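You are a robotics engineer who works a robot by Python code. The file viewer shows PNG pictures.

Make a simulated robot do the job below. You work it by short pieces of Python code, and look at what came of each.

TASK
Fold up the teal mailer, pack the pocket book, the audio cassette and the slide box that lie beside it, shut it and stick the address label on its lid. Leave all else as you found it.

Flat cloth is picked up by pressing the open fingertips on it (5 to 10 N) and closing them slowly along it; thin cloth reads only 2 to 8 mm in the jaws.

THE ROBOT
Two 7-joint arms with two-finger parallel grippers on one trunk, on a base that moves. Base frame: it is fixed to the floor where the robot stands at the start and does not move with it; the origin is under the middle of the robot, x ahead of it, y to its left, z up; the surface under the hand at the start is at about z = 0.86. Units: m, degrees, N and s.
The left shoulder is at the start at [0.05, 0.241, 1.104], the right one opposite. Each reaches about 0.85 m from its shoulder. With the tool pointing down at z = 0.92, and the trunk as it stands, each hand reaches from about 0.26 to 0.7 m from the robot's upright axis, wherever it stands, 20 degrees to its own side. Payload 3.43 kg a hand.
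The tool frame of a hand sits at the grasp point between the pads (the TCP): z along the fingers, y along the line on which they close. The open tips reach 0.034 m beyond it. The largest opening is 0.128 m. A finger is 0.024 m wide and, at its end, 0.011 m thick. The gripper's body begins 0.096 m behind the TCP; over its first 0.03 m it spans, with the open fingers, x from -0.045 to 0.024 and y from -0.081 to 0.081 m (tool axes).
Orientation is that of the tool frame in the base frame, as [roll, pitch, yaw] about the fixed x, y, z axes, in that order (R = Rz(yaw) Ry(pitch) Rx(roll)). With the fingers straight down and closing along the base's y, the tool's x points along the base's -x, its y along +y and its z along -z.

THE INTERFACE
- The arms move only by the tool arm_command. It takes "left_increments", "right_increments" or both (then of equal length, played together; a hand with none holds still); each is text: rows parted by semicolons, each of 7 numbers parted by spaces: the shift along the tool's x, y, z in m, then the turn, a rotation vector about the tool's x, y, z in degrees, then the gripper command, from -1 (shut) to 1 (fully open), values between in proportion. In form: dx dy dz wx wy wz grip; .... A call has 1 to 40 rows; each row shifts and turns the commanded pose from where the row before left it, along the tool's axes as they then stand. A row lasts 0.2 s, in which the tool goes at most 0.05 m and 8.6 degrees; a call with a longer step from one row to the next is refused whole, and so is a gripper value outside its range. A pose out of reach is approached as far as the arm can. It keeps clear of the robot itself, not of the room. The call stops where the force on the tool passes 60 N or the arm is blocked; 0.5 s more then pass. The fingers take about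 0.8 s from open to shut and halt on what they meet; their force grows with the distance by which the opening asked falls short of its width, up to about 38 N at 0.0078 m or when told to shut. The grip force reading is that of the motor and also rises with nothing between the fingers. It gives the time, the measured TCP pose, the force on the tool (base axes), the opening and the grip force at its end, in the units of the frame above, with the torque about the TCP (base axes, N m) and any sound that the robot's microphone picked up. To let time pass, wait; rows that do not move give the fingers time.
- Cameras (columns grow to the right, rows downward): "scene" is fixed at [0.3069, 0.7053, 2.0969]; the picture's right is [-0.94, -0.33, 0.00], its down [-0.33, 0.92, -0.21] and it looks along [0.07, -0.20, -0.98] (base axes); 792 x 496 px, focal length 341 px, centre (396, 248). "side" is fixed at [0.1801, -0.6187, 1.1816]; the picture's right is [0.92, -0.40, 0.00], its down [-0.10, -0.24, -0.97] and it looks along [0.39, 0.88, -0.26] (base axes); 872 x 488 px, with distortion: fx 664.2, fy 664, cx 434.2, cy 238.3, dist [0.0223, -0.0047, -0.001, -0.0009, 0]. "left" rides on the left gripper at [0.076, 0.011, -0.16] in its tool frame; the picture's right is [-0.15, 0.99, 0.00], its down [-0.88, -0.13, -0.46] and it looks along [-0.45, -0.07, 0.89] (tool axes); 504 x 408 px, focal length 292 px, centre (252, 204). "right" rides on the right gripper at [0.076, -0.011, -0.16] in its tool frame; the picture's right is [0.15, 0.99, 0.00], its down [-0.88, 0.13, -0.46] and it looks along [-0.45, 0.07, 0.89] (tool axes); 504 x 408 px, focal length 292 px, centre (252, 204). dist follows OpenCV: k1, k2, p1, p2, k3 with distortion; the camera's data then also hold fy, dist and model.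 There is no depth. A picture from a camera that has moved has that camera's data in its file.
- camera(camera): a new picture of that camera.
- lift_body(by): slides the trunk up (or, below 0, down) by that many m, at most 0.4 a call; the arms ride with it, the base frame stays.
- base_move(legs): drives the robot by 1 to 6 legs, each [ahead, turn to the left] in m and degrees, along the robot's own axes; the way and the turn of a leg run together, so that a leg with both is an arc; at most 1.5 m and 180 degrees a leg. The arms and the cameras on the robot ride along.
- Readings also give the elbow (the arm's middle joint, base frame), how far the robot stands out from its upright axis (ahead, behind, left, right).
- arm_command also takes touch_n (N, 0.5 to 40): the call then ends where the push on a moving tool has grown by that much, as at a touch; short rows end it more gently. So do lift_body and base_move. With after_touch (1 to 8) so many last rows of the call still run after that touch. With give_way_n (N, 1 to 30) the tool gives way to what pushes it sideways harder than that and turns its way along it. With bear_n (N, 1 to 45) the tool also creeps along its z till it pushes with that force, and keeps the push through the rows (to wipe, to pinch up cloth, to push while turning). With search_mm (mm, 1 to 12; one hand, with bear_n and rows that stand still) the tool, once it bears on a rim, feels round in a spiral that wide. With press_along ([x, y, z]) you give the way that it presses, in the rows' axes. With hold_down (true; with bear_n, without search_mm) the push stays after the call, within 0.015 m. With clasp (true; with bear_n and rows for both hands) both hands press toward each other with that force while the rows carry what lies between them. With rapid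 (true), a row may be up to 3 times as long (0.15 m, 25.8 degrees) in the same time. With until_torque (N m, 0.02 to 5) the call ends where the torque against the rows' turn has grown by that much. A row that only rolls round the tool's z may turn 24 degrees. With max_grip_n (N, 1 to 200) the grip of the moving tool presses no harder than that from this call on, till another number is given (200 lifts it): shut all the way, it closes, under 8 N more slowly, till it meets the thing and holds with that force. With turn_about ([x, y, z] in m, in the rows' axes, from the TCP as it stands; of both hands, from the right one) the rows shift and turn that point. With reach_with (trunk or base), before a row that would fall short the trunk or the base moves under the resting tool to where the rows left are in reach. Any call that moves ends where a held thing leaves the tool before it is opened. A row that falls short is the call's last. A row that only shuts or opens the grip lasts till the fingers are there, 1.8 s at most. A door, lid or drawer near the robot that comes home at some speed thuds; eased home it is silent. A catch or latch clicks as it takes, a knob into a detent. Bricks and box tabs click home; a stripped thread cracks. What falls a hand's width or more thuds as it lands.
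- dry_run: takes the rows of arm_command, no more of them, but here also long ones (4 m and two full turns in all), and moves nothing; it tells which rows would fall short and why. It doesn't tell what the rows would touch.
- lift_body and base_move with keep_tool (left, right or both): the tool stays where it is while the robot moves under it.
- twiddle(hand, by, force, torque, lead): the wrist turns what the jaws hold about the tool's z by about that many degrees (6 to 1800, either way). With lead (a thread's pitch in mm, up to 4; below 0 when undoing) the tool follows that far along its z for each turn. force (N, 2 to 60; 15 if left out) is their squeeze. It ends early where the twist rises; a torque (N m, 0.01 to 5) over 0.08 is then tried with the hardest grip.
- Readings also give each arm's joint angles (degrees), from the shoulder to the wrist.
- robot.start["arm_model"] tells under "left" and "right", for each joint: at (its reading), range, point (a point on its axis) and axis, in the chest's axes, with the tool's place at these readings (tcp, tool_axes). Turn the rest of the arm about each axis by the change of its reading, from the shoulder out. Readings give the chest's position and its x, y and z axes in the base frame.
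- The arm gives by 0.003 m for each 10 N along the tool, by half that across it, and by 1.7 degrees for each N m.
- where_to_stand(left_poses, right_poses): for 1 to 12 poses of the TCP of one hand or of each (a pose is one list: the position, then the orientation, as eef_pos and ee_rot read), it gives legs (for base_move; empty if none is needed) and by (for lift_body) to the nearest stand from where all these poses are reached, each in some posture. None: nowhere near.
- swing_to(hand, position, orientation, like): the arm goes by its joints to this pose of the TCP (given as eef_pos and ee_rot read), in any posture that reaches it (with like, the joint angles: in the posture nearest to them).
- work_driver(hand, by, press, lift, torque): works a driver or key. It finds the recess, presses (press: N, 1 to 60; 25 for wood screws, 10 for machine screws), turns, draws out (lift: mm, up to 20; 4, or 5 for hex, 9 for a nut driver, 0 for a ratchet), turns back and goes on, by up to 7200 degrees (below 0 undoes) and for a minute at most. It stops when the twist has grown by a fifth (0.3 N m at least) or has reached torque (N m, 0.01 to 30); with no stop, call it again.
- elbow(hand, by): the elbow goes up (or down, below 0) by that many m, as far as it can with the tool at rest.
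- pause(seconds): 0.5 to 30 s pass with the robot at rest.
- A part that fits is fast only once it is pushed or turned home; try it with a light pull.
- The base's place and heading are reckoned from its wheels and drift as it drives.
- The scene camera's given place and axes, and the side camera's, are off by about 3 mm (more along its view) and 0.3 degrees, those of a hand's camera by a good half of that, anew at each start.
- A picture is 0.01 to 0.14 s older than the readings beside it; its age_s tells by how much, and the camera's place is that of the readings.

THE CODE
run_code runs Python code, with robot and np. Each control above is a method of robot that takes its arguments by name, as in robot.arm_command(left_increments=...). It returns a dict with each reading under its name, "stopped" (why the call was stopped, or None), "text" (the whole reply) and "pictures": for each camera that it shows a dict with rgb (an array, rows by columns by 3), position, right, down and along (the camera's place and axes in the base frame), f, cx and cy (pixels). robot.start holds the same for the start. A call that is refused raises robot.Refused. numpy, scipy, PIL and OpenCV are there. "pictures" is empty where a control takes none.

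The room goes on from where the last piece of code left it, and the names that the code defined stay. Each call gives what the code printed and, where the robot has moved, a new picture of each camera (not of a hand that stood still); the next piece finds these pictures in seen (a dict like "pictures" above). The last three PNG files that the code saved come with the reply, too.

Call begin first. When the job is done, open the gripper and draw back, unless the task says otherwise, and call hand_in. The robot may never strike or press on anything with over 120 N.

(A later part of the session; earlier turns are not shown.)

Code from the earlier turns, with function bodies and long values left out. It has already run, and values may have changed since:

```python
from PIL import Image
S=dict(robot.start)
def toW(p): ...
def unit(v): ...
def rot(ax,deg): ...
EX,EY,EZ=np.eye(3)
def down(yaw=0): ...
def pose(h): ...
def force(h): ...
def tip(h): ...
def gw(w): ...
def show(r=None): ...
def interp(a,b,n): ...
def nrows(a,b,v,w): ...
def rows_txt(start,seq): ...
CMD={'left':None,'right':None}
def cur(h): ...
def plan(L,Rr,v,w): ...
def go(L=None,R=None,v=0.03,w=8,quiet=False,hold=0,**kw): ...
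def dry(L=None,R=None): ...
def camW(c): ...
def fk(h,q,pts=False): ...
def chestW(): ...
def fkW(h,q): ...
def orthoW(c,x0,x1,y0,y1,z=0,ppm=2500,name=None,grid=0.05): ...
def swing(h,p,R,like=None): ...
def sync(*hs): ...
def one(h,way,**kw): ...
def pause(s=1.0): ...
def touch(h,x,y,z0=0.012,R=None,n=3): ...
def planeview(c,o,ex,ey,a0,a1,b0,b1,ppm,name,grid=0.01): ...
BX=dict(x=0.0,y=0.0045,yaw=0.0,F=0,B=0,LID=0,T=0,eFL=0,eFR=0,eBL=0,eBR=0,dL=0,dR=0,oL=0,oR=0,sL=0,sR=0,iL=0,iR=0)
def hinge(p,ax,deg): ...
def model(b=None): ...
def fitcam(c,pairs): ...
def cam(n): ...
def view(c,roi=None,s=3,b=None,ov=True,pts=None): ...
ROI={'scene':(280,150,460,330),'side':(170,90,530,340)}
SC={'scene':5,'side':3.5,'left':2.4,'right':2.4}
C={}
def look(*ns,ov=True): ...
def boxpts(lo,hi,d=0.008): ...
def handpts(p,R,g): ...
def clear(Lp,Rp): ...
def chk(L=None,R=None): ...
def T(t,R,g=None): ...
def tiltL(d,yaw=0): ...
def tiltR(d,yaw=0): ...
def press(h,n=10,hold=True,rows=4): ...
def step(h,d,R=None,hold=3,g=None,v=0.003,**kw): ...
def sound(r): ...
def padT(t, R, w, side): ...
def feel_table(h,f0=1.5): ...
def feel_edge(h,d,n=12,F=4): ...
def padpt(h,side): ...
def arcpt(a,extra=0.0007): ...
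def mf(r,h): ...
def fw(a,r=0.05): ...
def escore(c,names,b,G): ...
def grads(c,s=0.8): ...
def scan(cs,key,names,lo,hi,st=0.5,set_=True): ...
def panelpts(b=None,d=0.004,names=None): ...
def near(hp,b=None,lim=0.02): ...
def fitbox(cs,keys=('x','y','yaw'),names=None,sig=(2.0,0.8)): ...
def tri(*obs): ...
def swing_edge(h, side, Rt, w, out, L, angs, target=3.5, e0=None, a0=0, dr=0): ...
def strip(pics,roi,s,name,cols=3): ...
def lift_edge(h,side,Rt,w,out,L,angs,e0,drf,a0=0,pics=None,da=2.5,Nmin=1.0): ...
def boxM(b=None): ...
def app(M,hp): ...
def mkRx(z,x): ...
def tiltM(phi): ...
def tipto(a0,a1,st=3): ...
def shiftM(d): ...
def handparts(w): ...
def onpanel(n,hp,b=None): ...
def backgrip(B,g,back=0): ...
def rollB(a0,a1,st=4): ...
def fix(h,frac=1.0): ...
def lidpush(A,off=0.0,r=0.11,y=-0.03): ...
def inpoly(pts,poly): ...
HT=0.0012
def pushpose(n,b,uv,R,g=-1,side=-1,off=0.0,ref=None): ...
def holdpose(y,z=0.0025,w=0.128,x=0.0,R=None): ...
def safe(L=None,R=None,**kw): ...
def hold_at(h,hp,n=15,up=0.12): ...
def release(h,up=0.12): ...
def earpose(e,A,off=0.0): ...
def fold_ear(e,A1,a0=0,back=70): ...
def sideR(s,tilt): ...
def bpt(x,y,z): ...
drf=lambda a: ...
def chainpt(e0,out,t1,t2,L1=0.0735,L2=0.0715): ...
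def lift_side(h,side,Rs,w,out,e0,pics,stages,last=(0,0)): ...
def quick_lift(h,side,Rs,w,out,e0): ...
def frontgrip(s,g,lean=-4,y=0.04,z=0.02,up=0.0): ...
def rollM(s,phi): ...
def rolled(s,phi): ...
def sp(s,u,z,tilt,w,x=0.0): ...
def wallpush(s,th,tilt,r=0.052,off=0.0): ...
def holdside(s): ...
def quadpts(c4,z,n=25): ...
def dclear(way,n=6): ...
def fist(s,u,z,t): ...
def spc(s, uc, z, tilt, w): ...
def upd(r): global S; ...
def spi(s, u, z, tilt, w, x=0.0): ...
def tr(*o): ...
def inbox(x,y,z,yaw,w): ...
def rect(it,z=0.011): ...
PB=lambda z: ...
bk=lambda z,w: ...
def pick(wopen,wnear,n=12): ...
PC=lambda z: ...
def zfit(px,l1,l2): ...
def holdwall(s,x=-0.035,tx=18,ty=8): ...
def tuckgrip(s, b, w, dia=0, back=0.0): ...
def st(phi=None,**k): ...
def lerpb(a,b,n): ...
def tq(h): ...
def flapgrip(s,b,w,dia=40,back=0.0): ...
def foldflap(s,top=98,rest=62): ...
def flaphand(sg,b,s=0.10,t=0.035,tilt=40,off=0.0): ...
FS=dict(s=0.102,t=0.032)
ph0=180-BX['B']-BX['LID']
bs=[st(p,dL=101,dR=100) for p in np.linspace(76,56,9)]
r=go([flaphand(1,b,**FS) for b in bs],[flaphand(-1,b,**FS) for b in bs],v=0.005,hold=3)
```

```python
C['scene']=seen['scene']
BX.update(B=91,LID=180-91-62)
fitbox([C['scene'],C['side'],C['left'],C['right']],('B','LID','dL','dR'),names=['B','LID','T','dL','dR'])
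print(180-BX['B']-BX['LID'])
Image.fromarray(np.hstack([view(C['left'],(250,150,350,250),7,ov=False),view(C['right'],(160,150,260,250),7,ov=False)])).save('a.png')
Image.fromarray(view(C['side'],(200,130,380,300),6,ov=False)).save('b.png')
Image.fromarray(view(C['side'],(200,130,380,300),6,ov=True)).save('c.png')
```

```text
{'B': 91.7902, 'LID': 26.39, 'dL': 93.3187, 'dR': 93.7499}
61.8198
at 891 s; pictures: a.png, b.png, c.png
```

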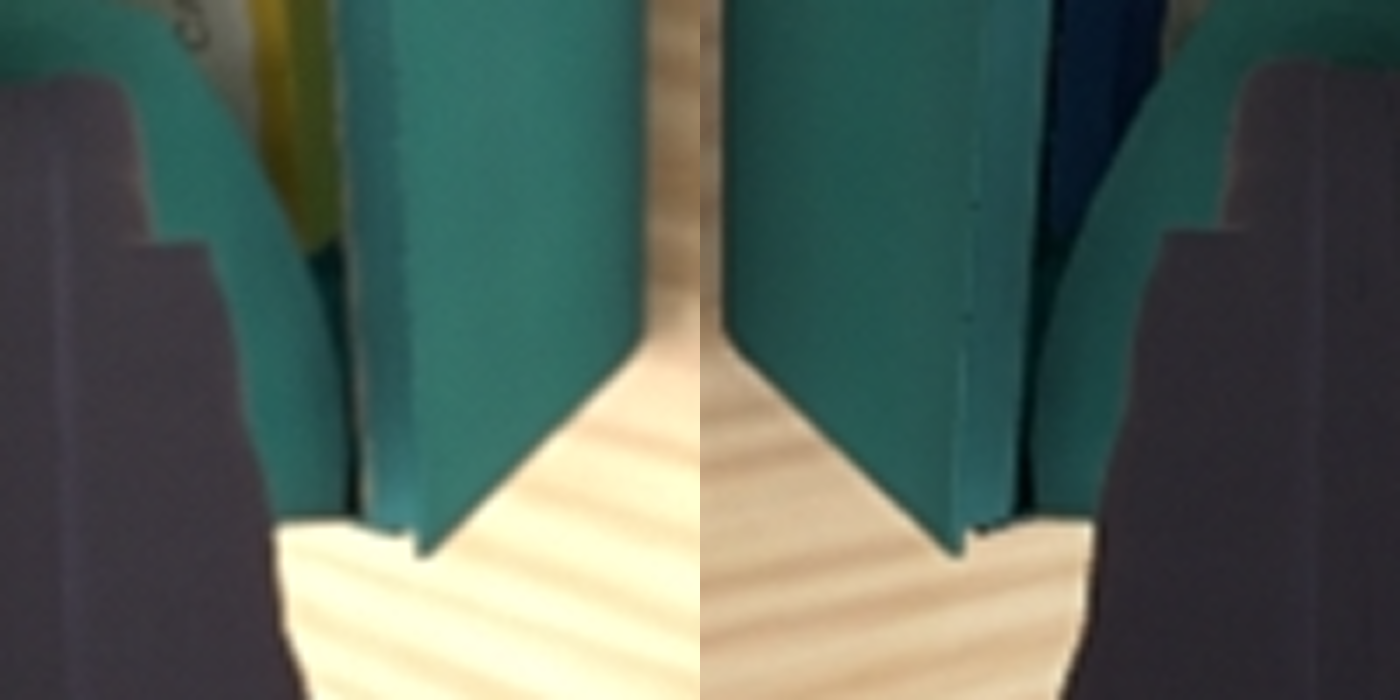

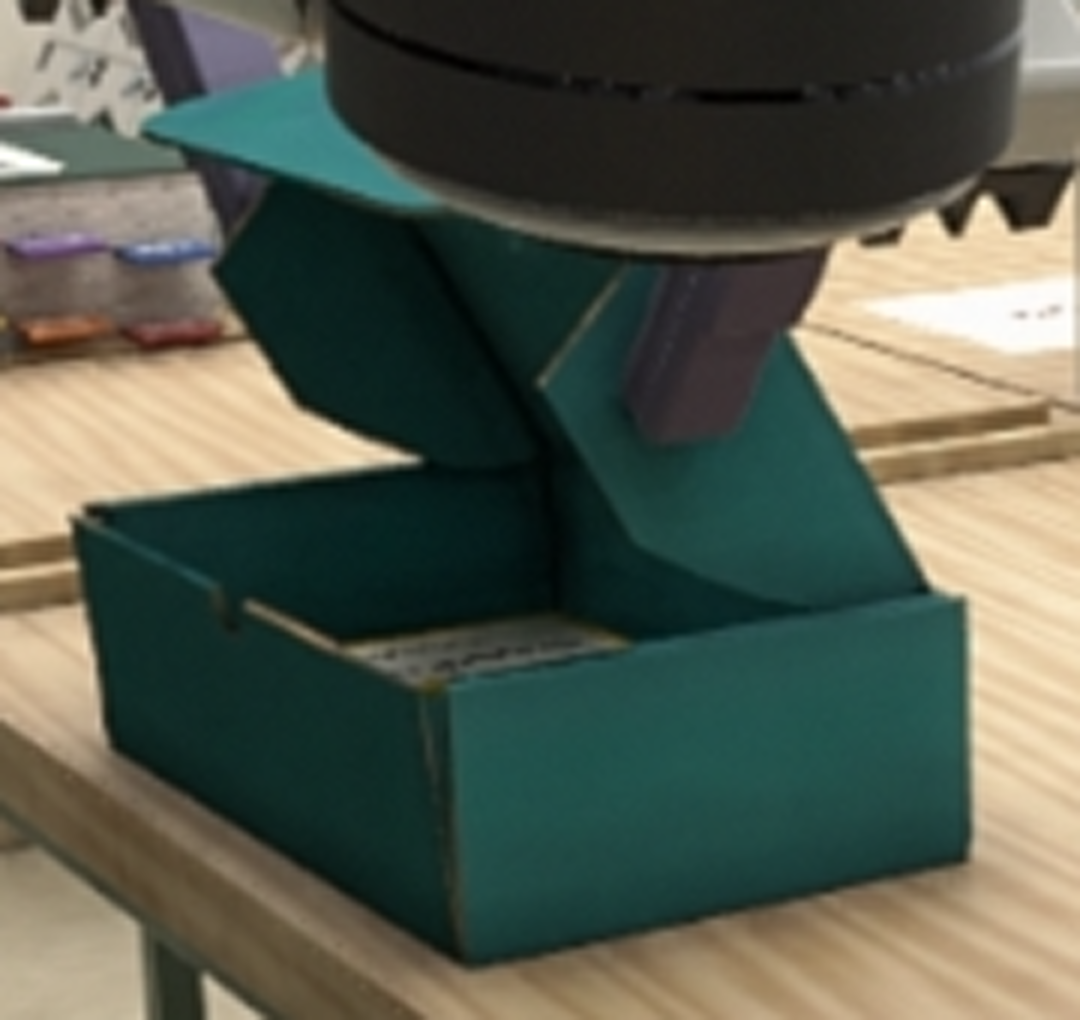

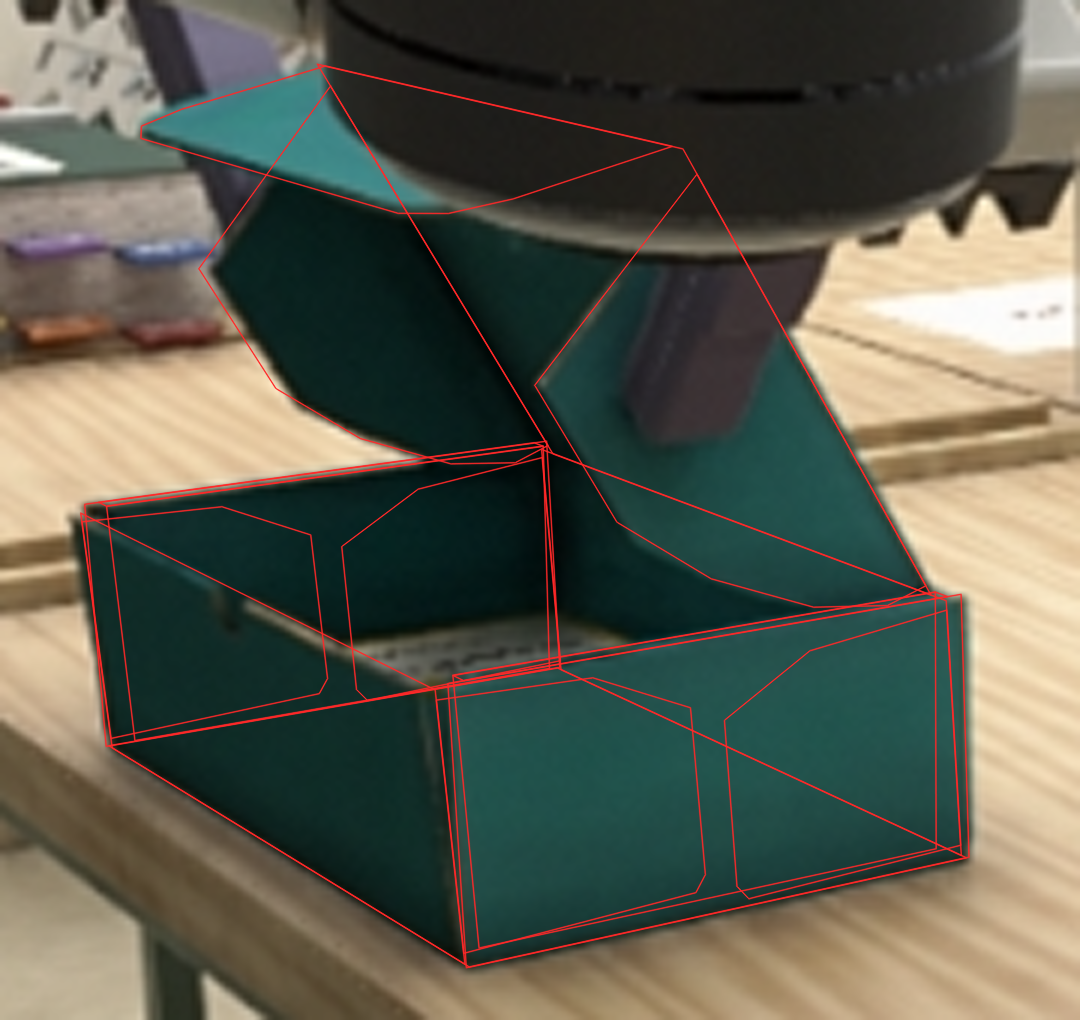

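```python
def flapst(sg):
    h='left' if sg>0 else 'right'; p,R=CMD[h][0],CMD[h][1]
    e=p+0.034*R[:,2]-sg*0.011*R[:,1]
    model(); M=model.M['dL' if sg>0 else 'dR']; q=M[:3,:3].T@(e-M[:3,3])
    return q[0]-0.138,sg*q[1]-0.1085,q[2]
print(flapst(1),flapst(-1))
def arc2(dphi,n,b=None):
    b=b or BX; model(b); M=model.M['B']; c=(M@[0.138,0,0.001,1])[:3]; ax=rot(EZ,b['yaw'])@EY
    out=[]
    for h in('left','right'):
        p,R=CMD[h]; sg=1 if h=='left' else -1
        e=p+0.034*R[:,2]-sg*0.011*R[:,1]
        out.append([(p+(c+rot(ax,-a)@(e-c))-e,R,-1) for a in np.linspace(0,dphi,n+1)[1:]])
    return out
Lw,Rw=arc2(17,8)
print(Lw[-1][0],Rw[-1][0])
r=go(Lw,Rw,v=0.005,hold=3)
print(mf(r,'left'),mf(r,'right'))
BX['LID']+=17
for n in('scene','side','left','right'): C[n]=cam(n)
fitbox([C['scene'],C['side'],C['left'],C['right']],('B','LID','dL','dR'),names=['B','LID','T','dL','dR'])
print(180-BX['B']-BX['LID'],flapst(1),flapst(-1))
Image.fromarray(view(C['side'],(200,130,380,300),6,ov=True)).save('c.png')
```

```text
(np.float64(0.09422692049040166), np.float64(0.03529717944166451), np.float64(0.002022924305063156)) (np.float64(0.09422499755703515), np.float64(0.03529714038002753), np.float64(0.0013659886930141487))
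[-0.1113885   0.13859315  0.13020662] [-0.10396193 -0.13312967  0.13019189]
t 893.7 stopped None []
  l tcp [-0.1112  0.1394  0.1317] tip [-0.1106  0.1176  0.1055] z [ 0.02 -0.64 -0.77] y [-0.03  0.77 -0.64] F [0.4 0.8 0.5] w 0.0003 J [  58   69  -59  127  -75   64 -127]
  r tcp [-0.1033 -0.1344  0.1297] tip [-0.1038 -0.1125  0.1037] z [-0.01  0.64 -0.77] y [-0.01  0.77  0.64] F [-0.2 -0.7  0.6] w 0.0 J [  63   66  -65  124  -74   64 -130]
[0.5 0.7 0.1] [ 0.7 -0.8  0.2]
{'B': 89.1341, 'LID': 48.2337, 'dL': 110.2228, 'dR': 86.2689}
42.6322 (np.float64(0.09782986854864761), np.float64(0.03271490265399192), np.float64(-0.007785642327346499)) (np.float64(0.09782866716405594), np.float64(0.033508552146114826), np.float64(0.005864532077151497))
at 894 s; pictures: scene, right, left, side, c.png
```

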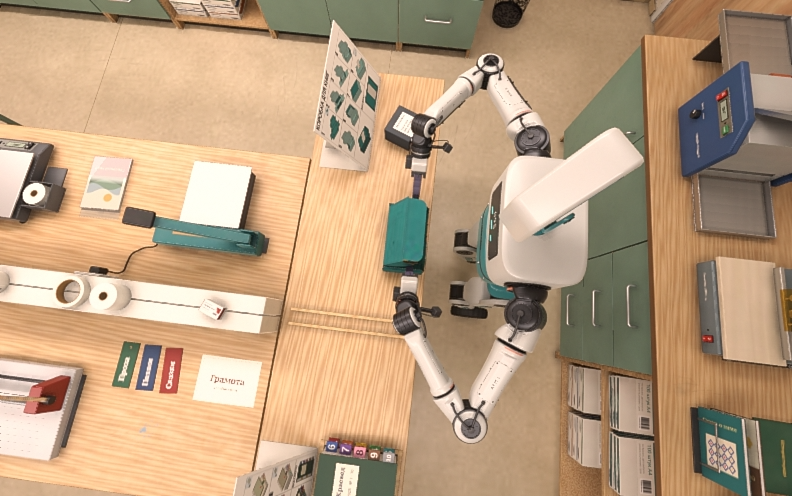

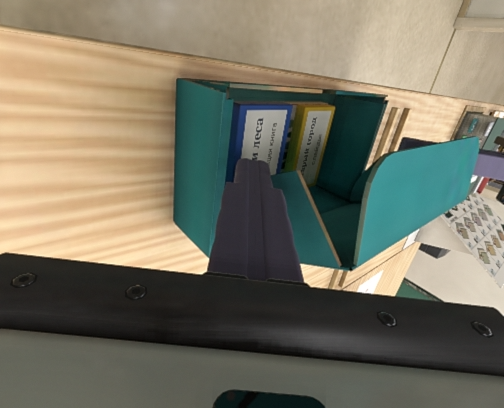

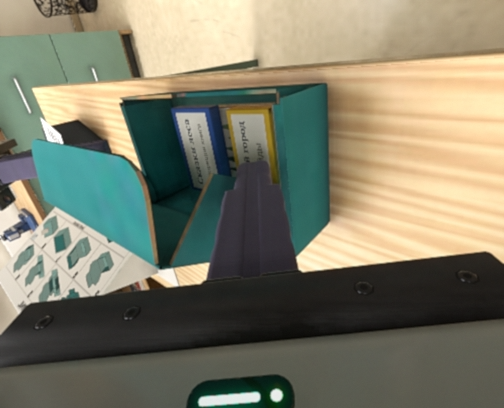

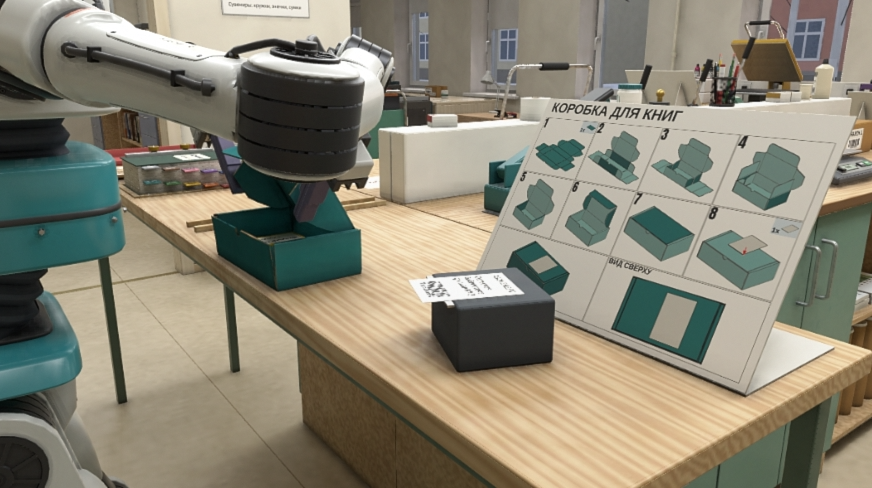

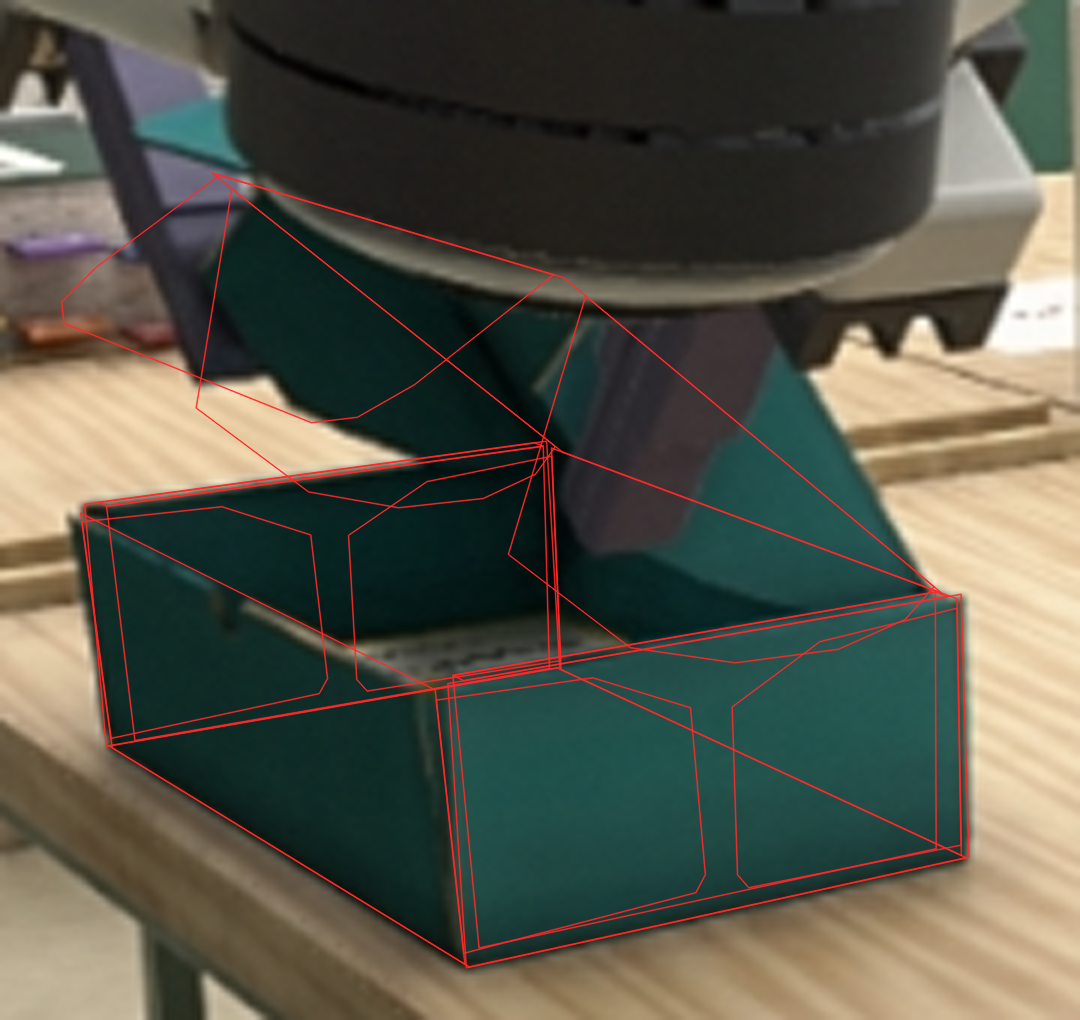

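```python
BX.update(B=91.8,LID=26.4,dL=93,dR=93)
pl,Rl=CMD['left']; pr,Rr=CMD['right']
r=go([(pl+[0,0.03,0.003],Rl,-1),(pl+[0.0,0.045,0.03],Rl,-1)],[(pr+[0,-0.03,0.003],Rr,-1),(pr+[0.0,-0.045,0.03],Rr,-1)],v=0.004,hold=3)
look('left','side','right')
```

```text
t 897.6 stopped None []
  l tcp [-0.111   0.1825  0.163 ] tip [-0.1105  0.1608  0.1368] z [ 0.01 -0.64 -0.77] y [-0.03  0.77 -0.64] F [-0.2  0.   0.4] w 0.0003 J [  59   76  -54  125  -66   69 -135]
  r tcp [-0.105  -0.1786  0.1591] tip [-0.1055 -0.1567  0.1331] z [-0.02  0.64 -0.77] y [-0.01  0.77  0.64] F [0.  0.2 0.2] w 0.0 J [  64   73  -61  122  -65   70 -137]
at 898 s; pictures: scene, right, left, side, a.png, b.png, c.png
```

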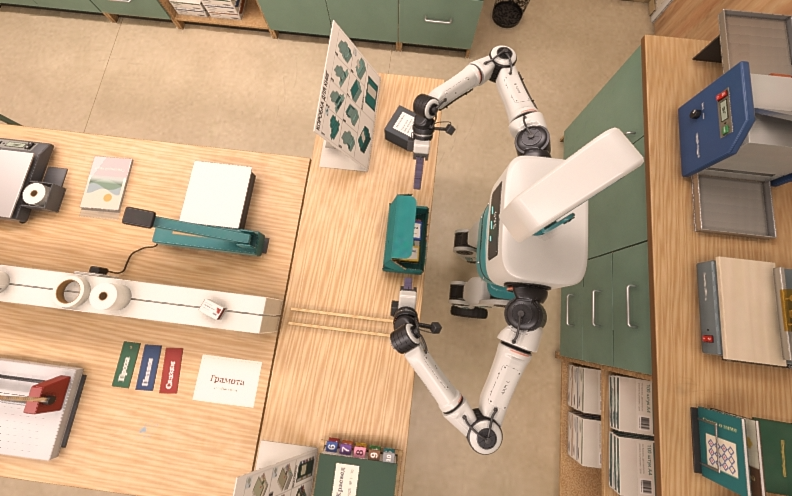

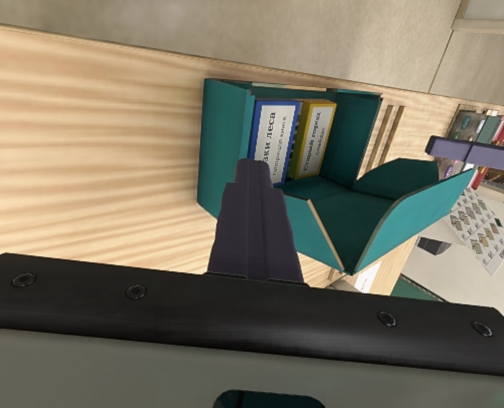

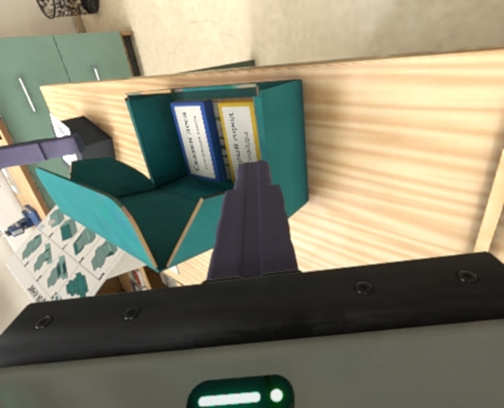

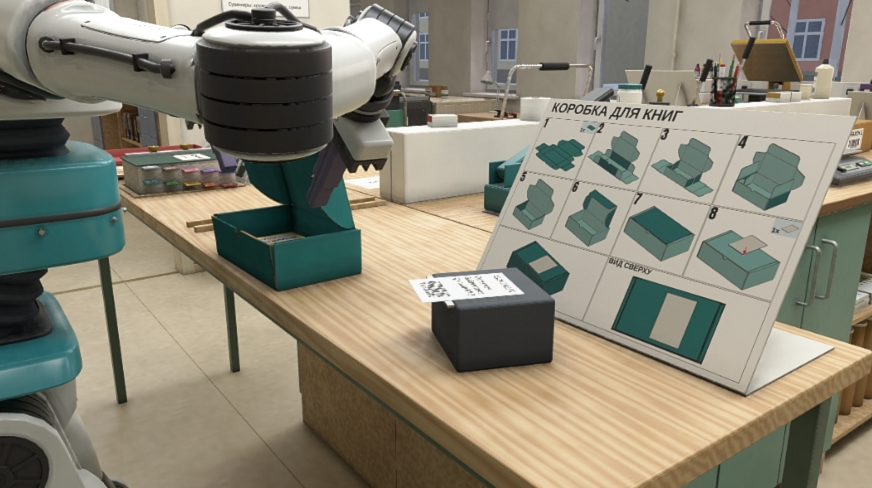

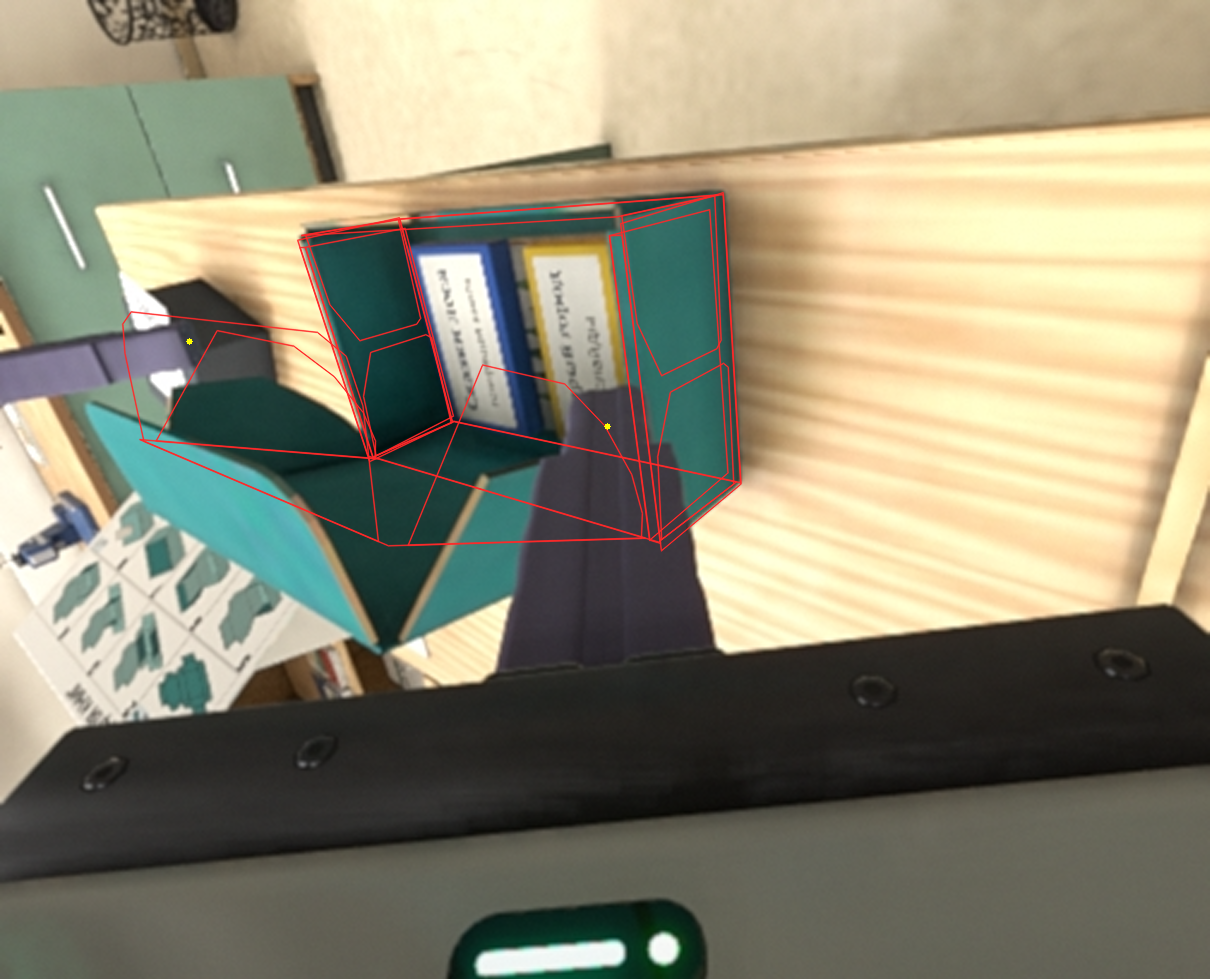

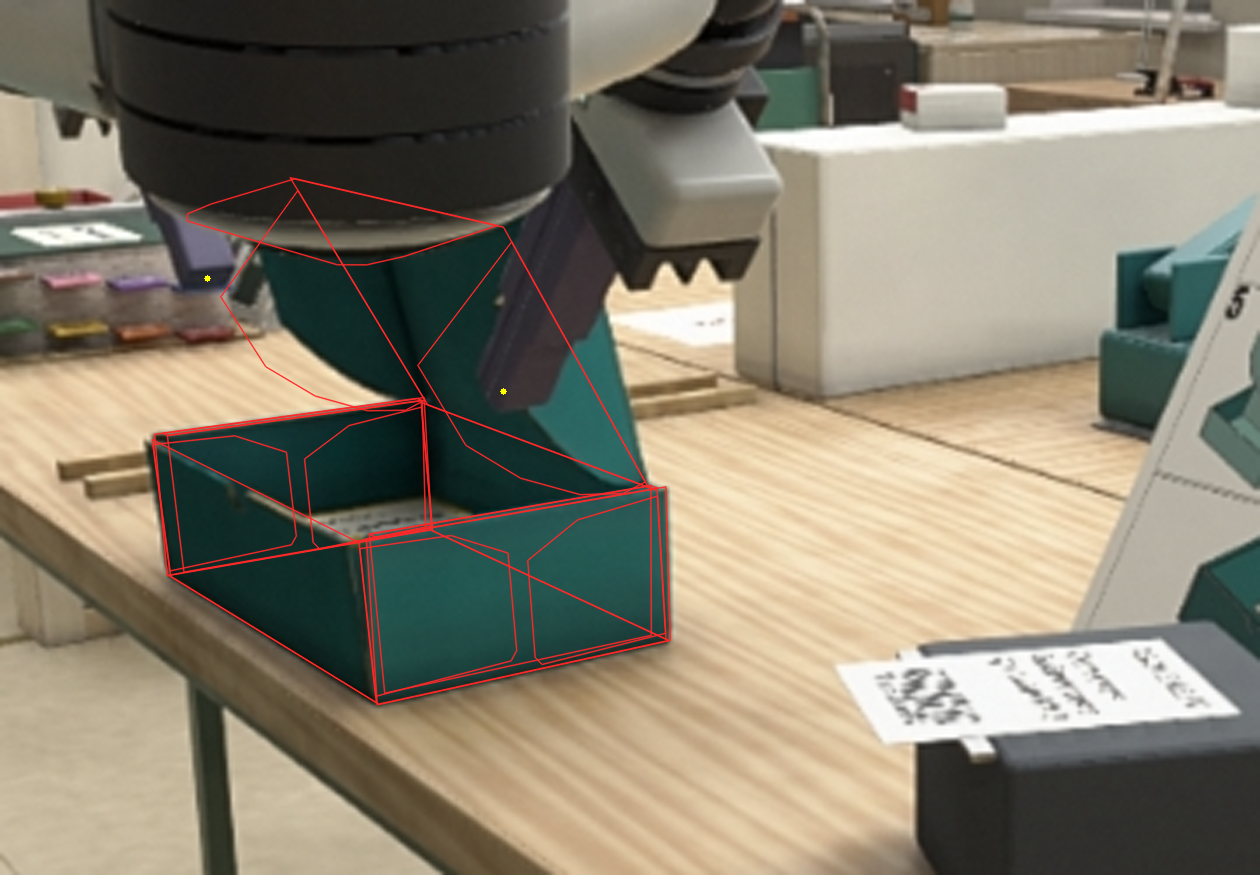

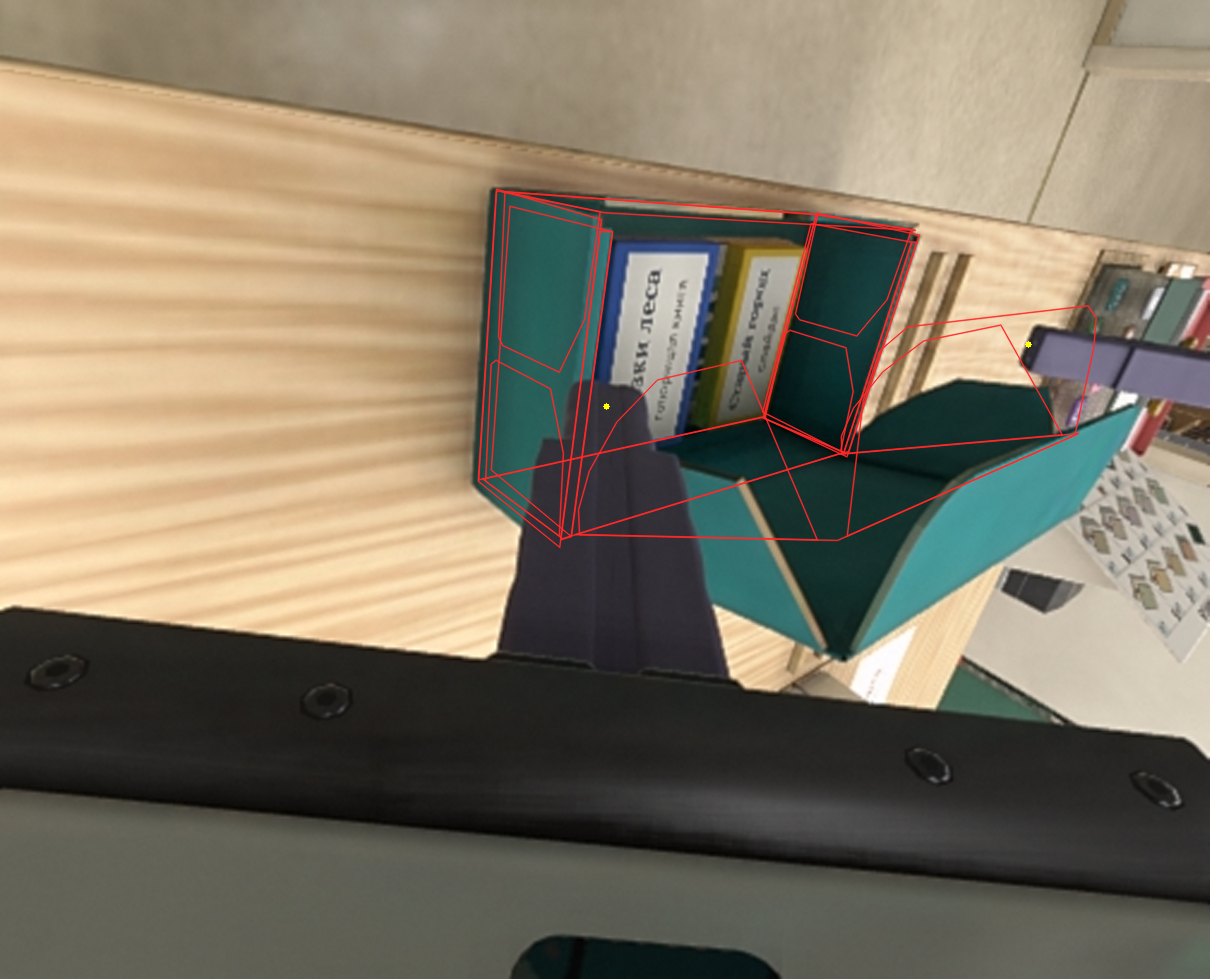

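```python
C['scene']=seen['scene']
BX.update(B=90,LID=14,dL=68,dR=66,F=85)
fitbox([C['scene'],C['side'],C['left'],C['right']],('B','LID','dL','dR','T'),names=['B','LID','T','dL','dR'],sig=(3,1.5,0.8))
fitbox([C['scene'],C['side']],('x','y','yaw','F'),names=['base','F','oL','oR'])
print('phi',180-BX['B']-BX['LID'])
Image.fromarray(view(C['left'],ROI.get('left'),SC['left'])).save('a.png')
Image.fromarray(view(C['side'],ROI['side'],SC['side'])).save('b.png')
def straddle_flat(sg,s=0.098,t1=0.032,al=0.4,be=0.6,ga=0.69,d=98,ds=0.0):
    # hand pose in the lid's flat coordinates (lid outer face is -z); flap at angle d
    es=np.array([1.,0,0]); n=np.array([0,0,-1.]); Y=np.array([0,sg*1.,0])
    z=-unit(al*es+be*n+ga*Y)
    u2=(al*ds+be*t1)/ga
    c=np.array([0.138+s,sg*0.1085,0.001])
    fd=np.cos(np.radians(d))*Y-np.sin(np.radians(d))*n
    P1=c+t1*fd; P2=c+ds*es-u2*Y
    D=P2-P1; D-=z*(D@z); w=np.linalg.norm(D); y=D/w
    x=np.cross(y,z)
    if x@es<0: x,y=-x,-y
    R=np.column_stack([x,y,z]); hp=T((P1+P2)/2,R,gw(w))
    fn=np.sin(np.radians(d))*Y+np.cos(np.radians(d))*n   # flap's outer normal
    for it in range(4):
        f,_=handpts(*hp); up=((f-hp[0])@D)>0
        q=f[up]; q=q[np.abs(q[:,1])<0.1085]; e1=HT-((q-c)@n).min()
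        q=f[~up]; q=q[(q-c)@fd>0]; e2=HT-((q-c)@fn).min()
        hp=(hp[0]+e1*n+e2*Y,R,hp[2])
    return hp
for sg in(1,-1):
    hf=straddle_flat(sg); print('w',(hf[2]+1)*0.064)
    f,_=handpts(*hf); 
    for ph in(76,60,45,35,30):
        b=st(ph,dL=98,dR=98); hp=onpanel('LID',hf,b)
        print(sg,ph,(hp[0]+0.034*hp[1][:,2]).round(3),hp[1][:,2].round(2),hp[1][:,1].round(2),near(hp,b))
def offs(hp,d): return (hp[0]-d*hp[1][:,2],hp[1],hp[2])
ways={}
for sg in(1,-1):
    hf=straddle_flat(sg); ways[sg]=[offs(onpanel('LID',hf,st(76)),0.05)]+[onpanel('LID',hf,st(p)) for p in(76,60,45,30)]
dry(ways[1],ways[-1])
```

```text
{'B': 92.8997, 'LID': 6.9094, 'dL': 73.9282, 'dR': 74.1777, 'T': 80.7418}
{'x': -0.0845, 'y': 0.0006, 'yaw': 1.4257, 'F': 88.3471}
phi 80.1909
w 0.039269324587864314
1 76 [-0.055  0.098  0.162] [-0.47 -0.7  -0.53] [-0.76  0.63 -0.16] ['f-LID 2', 'f-dL 2']
1 60 [-0.08   0.098  0.149] [-0.3  -0.7  -0.65] [-0.69  0.63 -0.36] ['f-LID 2', 'f-dL 2']
1 45 [-0.098  0.097  0.131] [-0.12 -0.69 -0.71] [-0.58  0.63 -0.52] ['f-LID 2', 'f-dL 2']
1 35 [-0.108  0.097  0.117] [ 0.   -0.69 -0.72] [-0.48  0.63 -0.61] ['f-LID 2', 'f-dL 2']
1 30 [-0.112  0.097  0.109] [ 0.06 -0.69 -0.72] [-0.42  0.64 -0.65] ['f-LID 2', 'f-dL 2', 'f-oL 15', 'f-sL 15', 'f-iL 17']
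w 0.039269324587864314
-1 76 [-0.051 -0.095  0.162] [-0.5   0.68 -0.53] [0.73 0.66 0.16] ['f-LID 2', 'f-dR 2']
-1 60 [-0.075 -0.096  0.149] [-0.34  0.68 -0.65] [0.66 0.66 0.36] ['f-LID 2', 'f-dR 2']
-1 45 [-0.093 -0.097  0.131] [-0.16  0.69 -0.71] [0.54 0.66 0.52] ['f-LID 2', 'f-dR 2']
-1 35 [-0.103 -0.097  0.117] [-0.03  0.69 -0.72] [0.45 0.66 0.61] ['f-LID 2', 'f-dR 2']
-1 30 [-0.107 -0.097  0.109] [ 0.03  0.69 -0.72] [0.39 0.66 0.65] ['f-LID 2', 'f-dR 2', 'f-oR 15', 'f-sR 15', 'f-iR 17']
every row is in reach
at 898 s; pictures: scene, side, a.png, b.png
```

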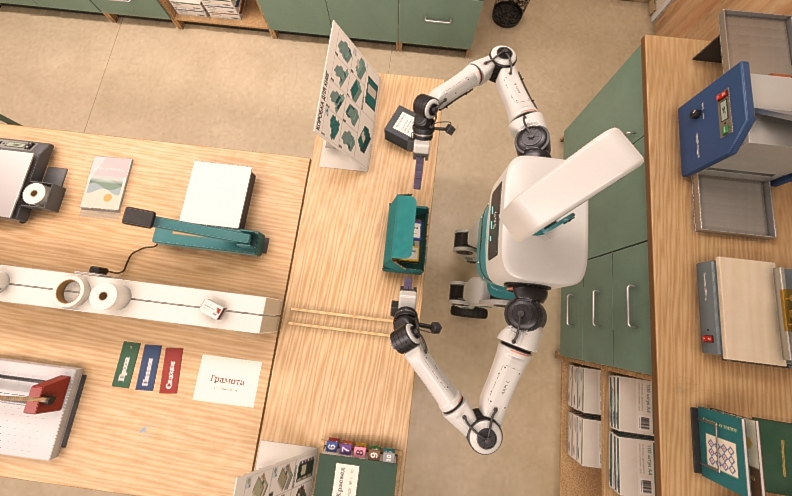

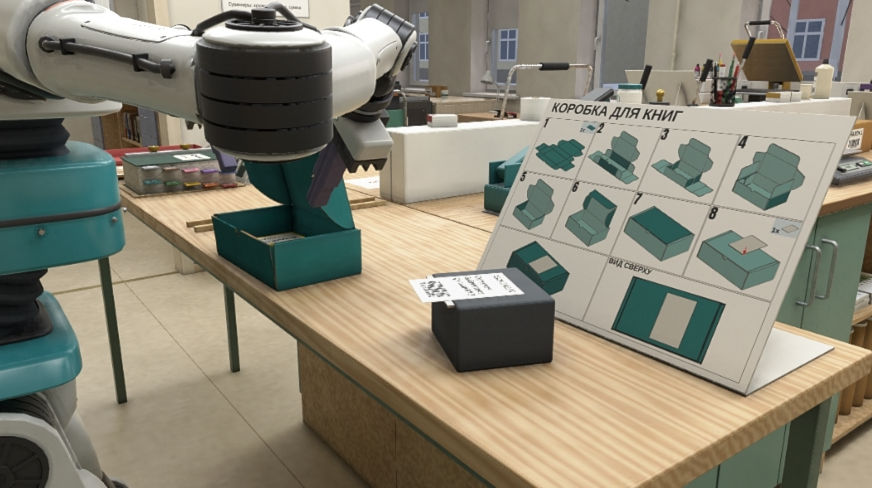

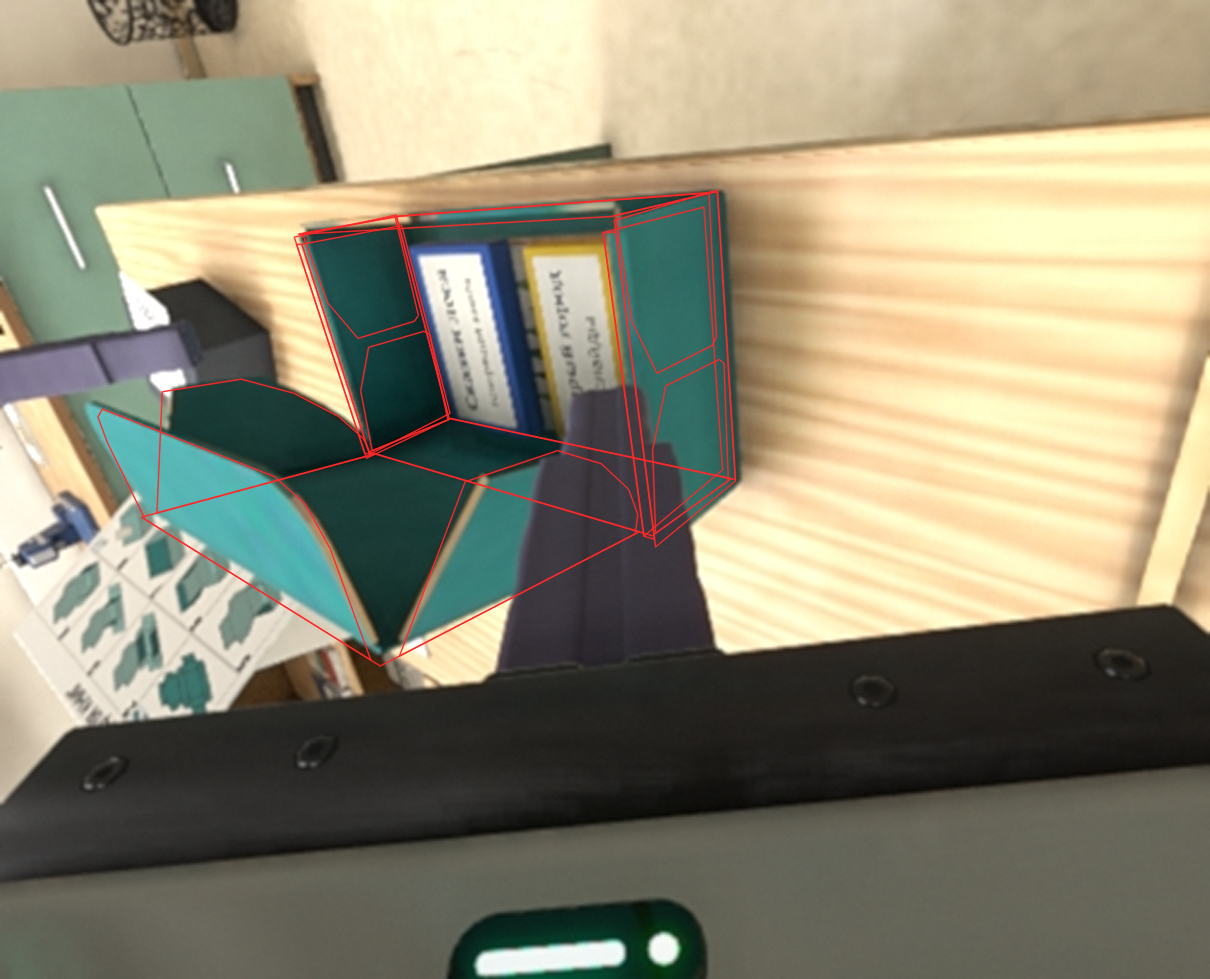

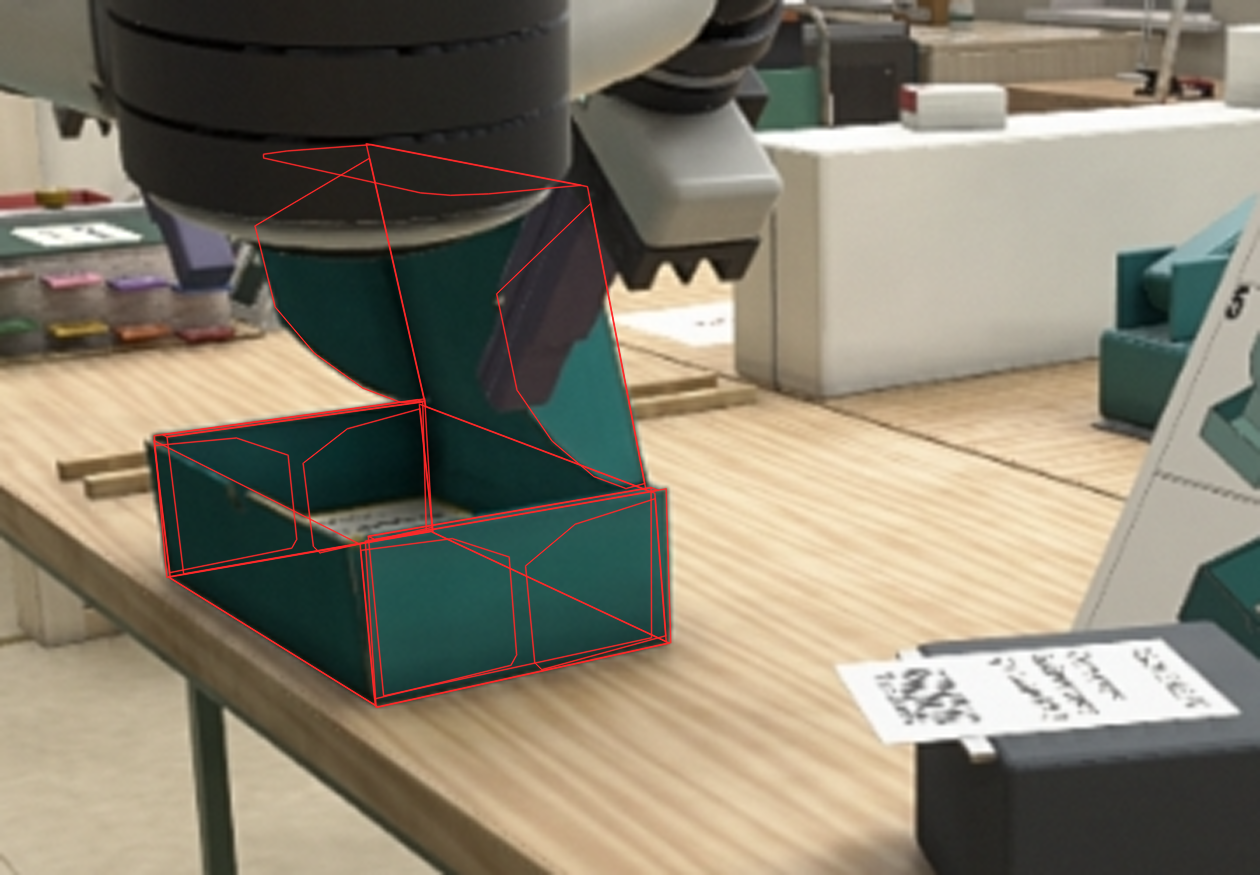

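```python
BX.update(x=-0.0831,y=0.003,yaw=1.5,F=85,B=91.5,LID=8.3,dL=72,dR=70,T=76)
HF={sg:straddle_flat(sg,d=100) for sg in(1,-1)}
ways={}
for sg,h in((1,'left'),(-1,'right')):
    hp=onpanel('LID',HF[sg],BX); p,R,g=cur(h)
    ways[sg]=[(p+[0.01,sg*0.025,0.03],R,g),offs(hp,0.09),offs(hp,0.035)]
seq=plan(ways[1],ways[-1],0.01,5)
for h in seq: print(h,set(x for q in seq[h] for x in near(q,lim=0.012)))
r=safe(ways[1],ways[-1],v=0.02,w=6,hold=2)
print(toW(S['left_elbow']),toW(S['right_elbow']))
look('left','side','right')
```

```text
left set()
right set()
t 901.7 stopped None []
  l tcp [-0.0087  0.1502  0.2002] tip [-0.0257  0.1261  0.1833] z [-0.5  -0.71 -0.5 ] y [-0.78  0.62 -0.09] F [-0.5  0.  -0.8] w 0.038 J [ 77  39 -68  65 -44 104 -95]
  r tcp [-0.0013 -0.1414  0.1996] tip [-0.0197 -0.1184  0.1826] z [-0.54  0.68 -0.5 ] y [0.74 0.66 0.1 ] F [-0.  -0.2  0.2] w 0.038 J [  82   35  -77   60  -40  105 -100]
[-0.1691647  0.4166767  0.2826   ] [-0.15544874 -0.40186204  0.3005    ]
at 902 s; pictures: scene, right, left, side, a.png, b.png, c.png
```

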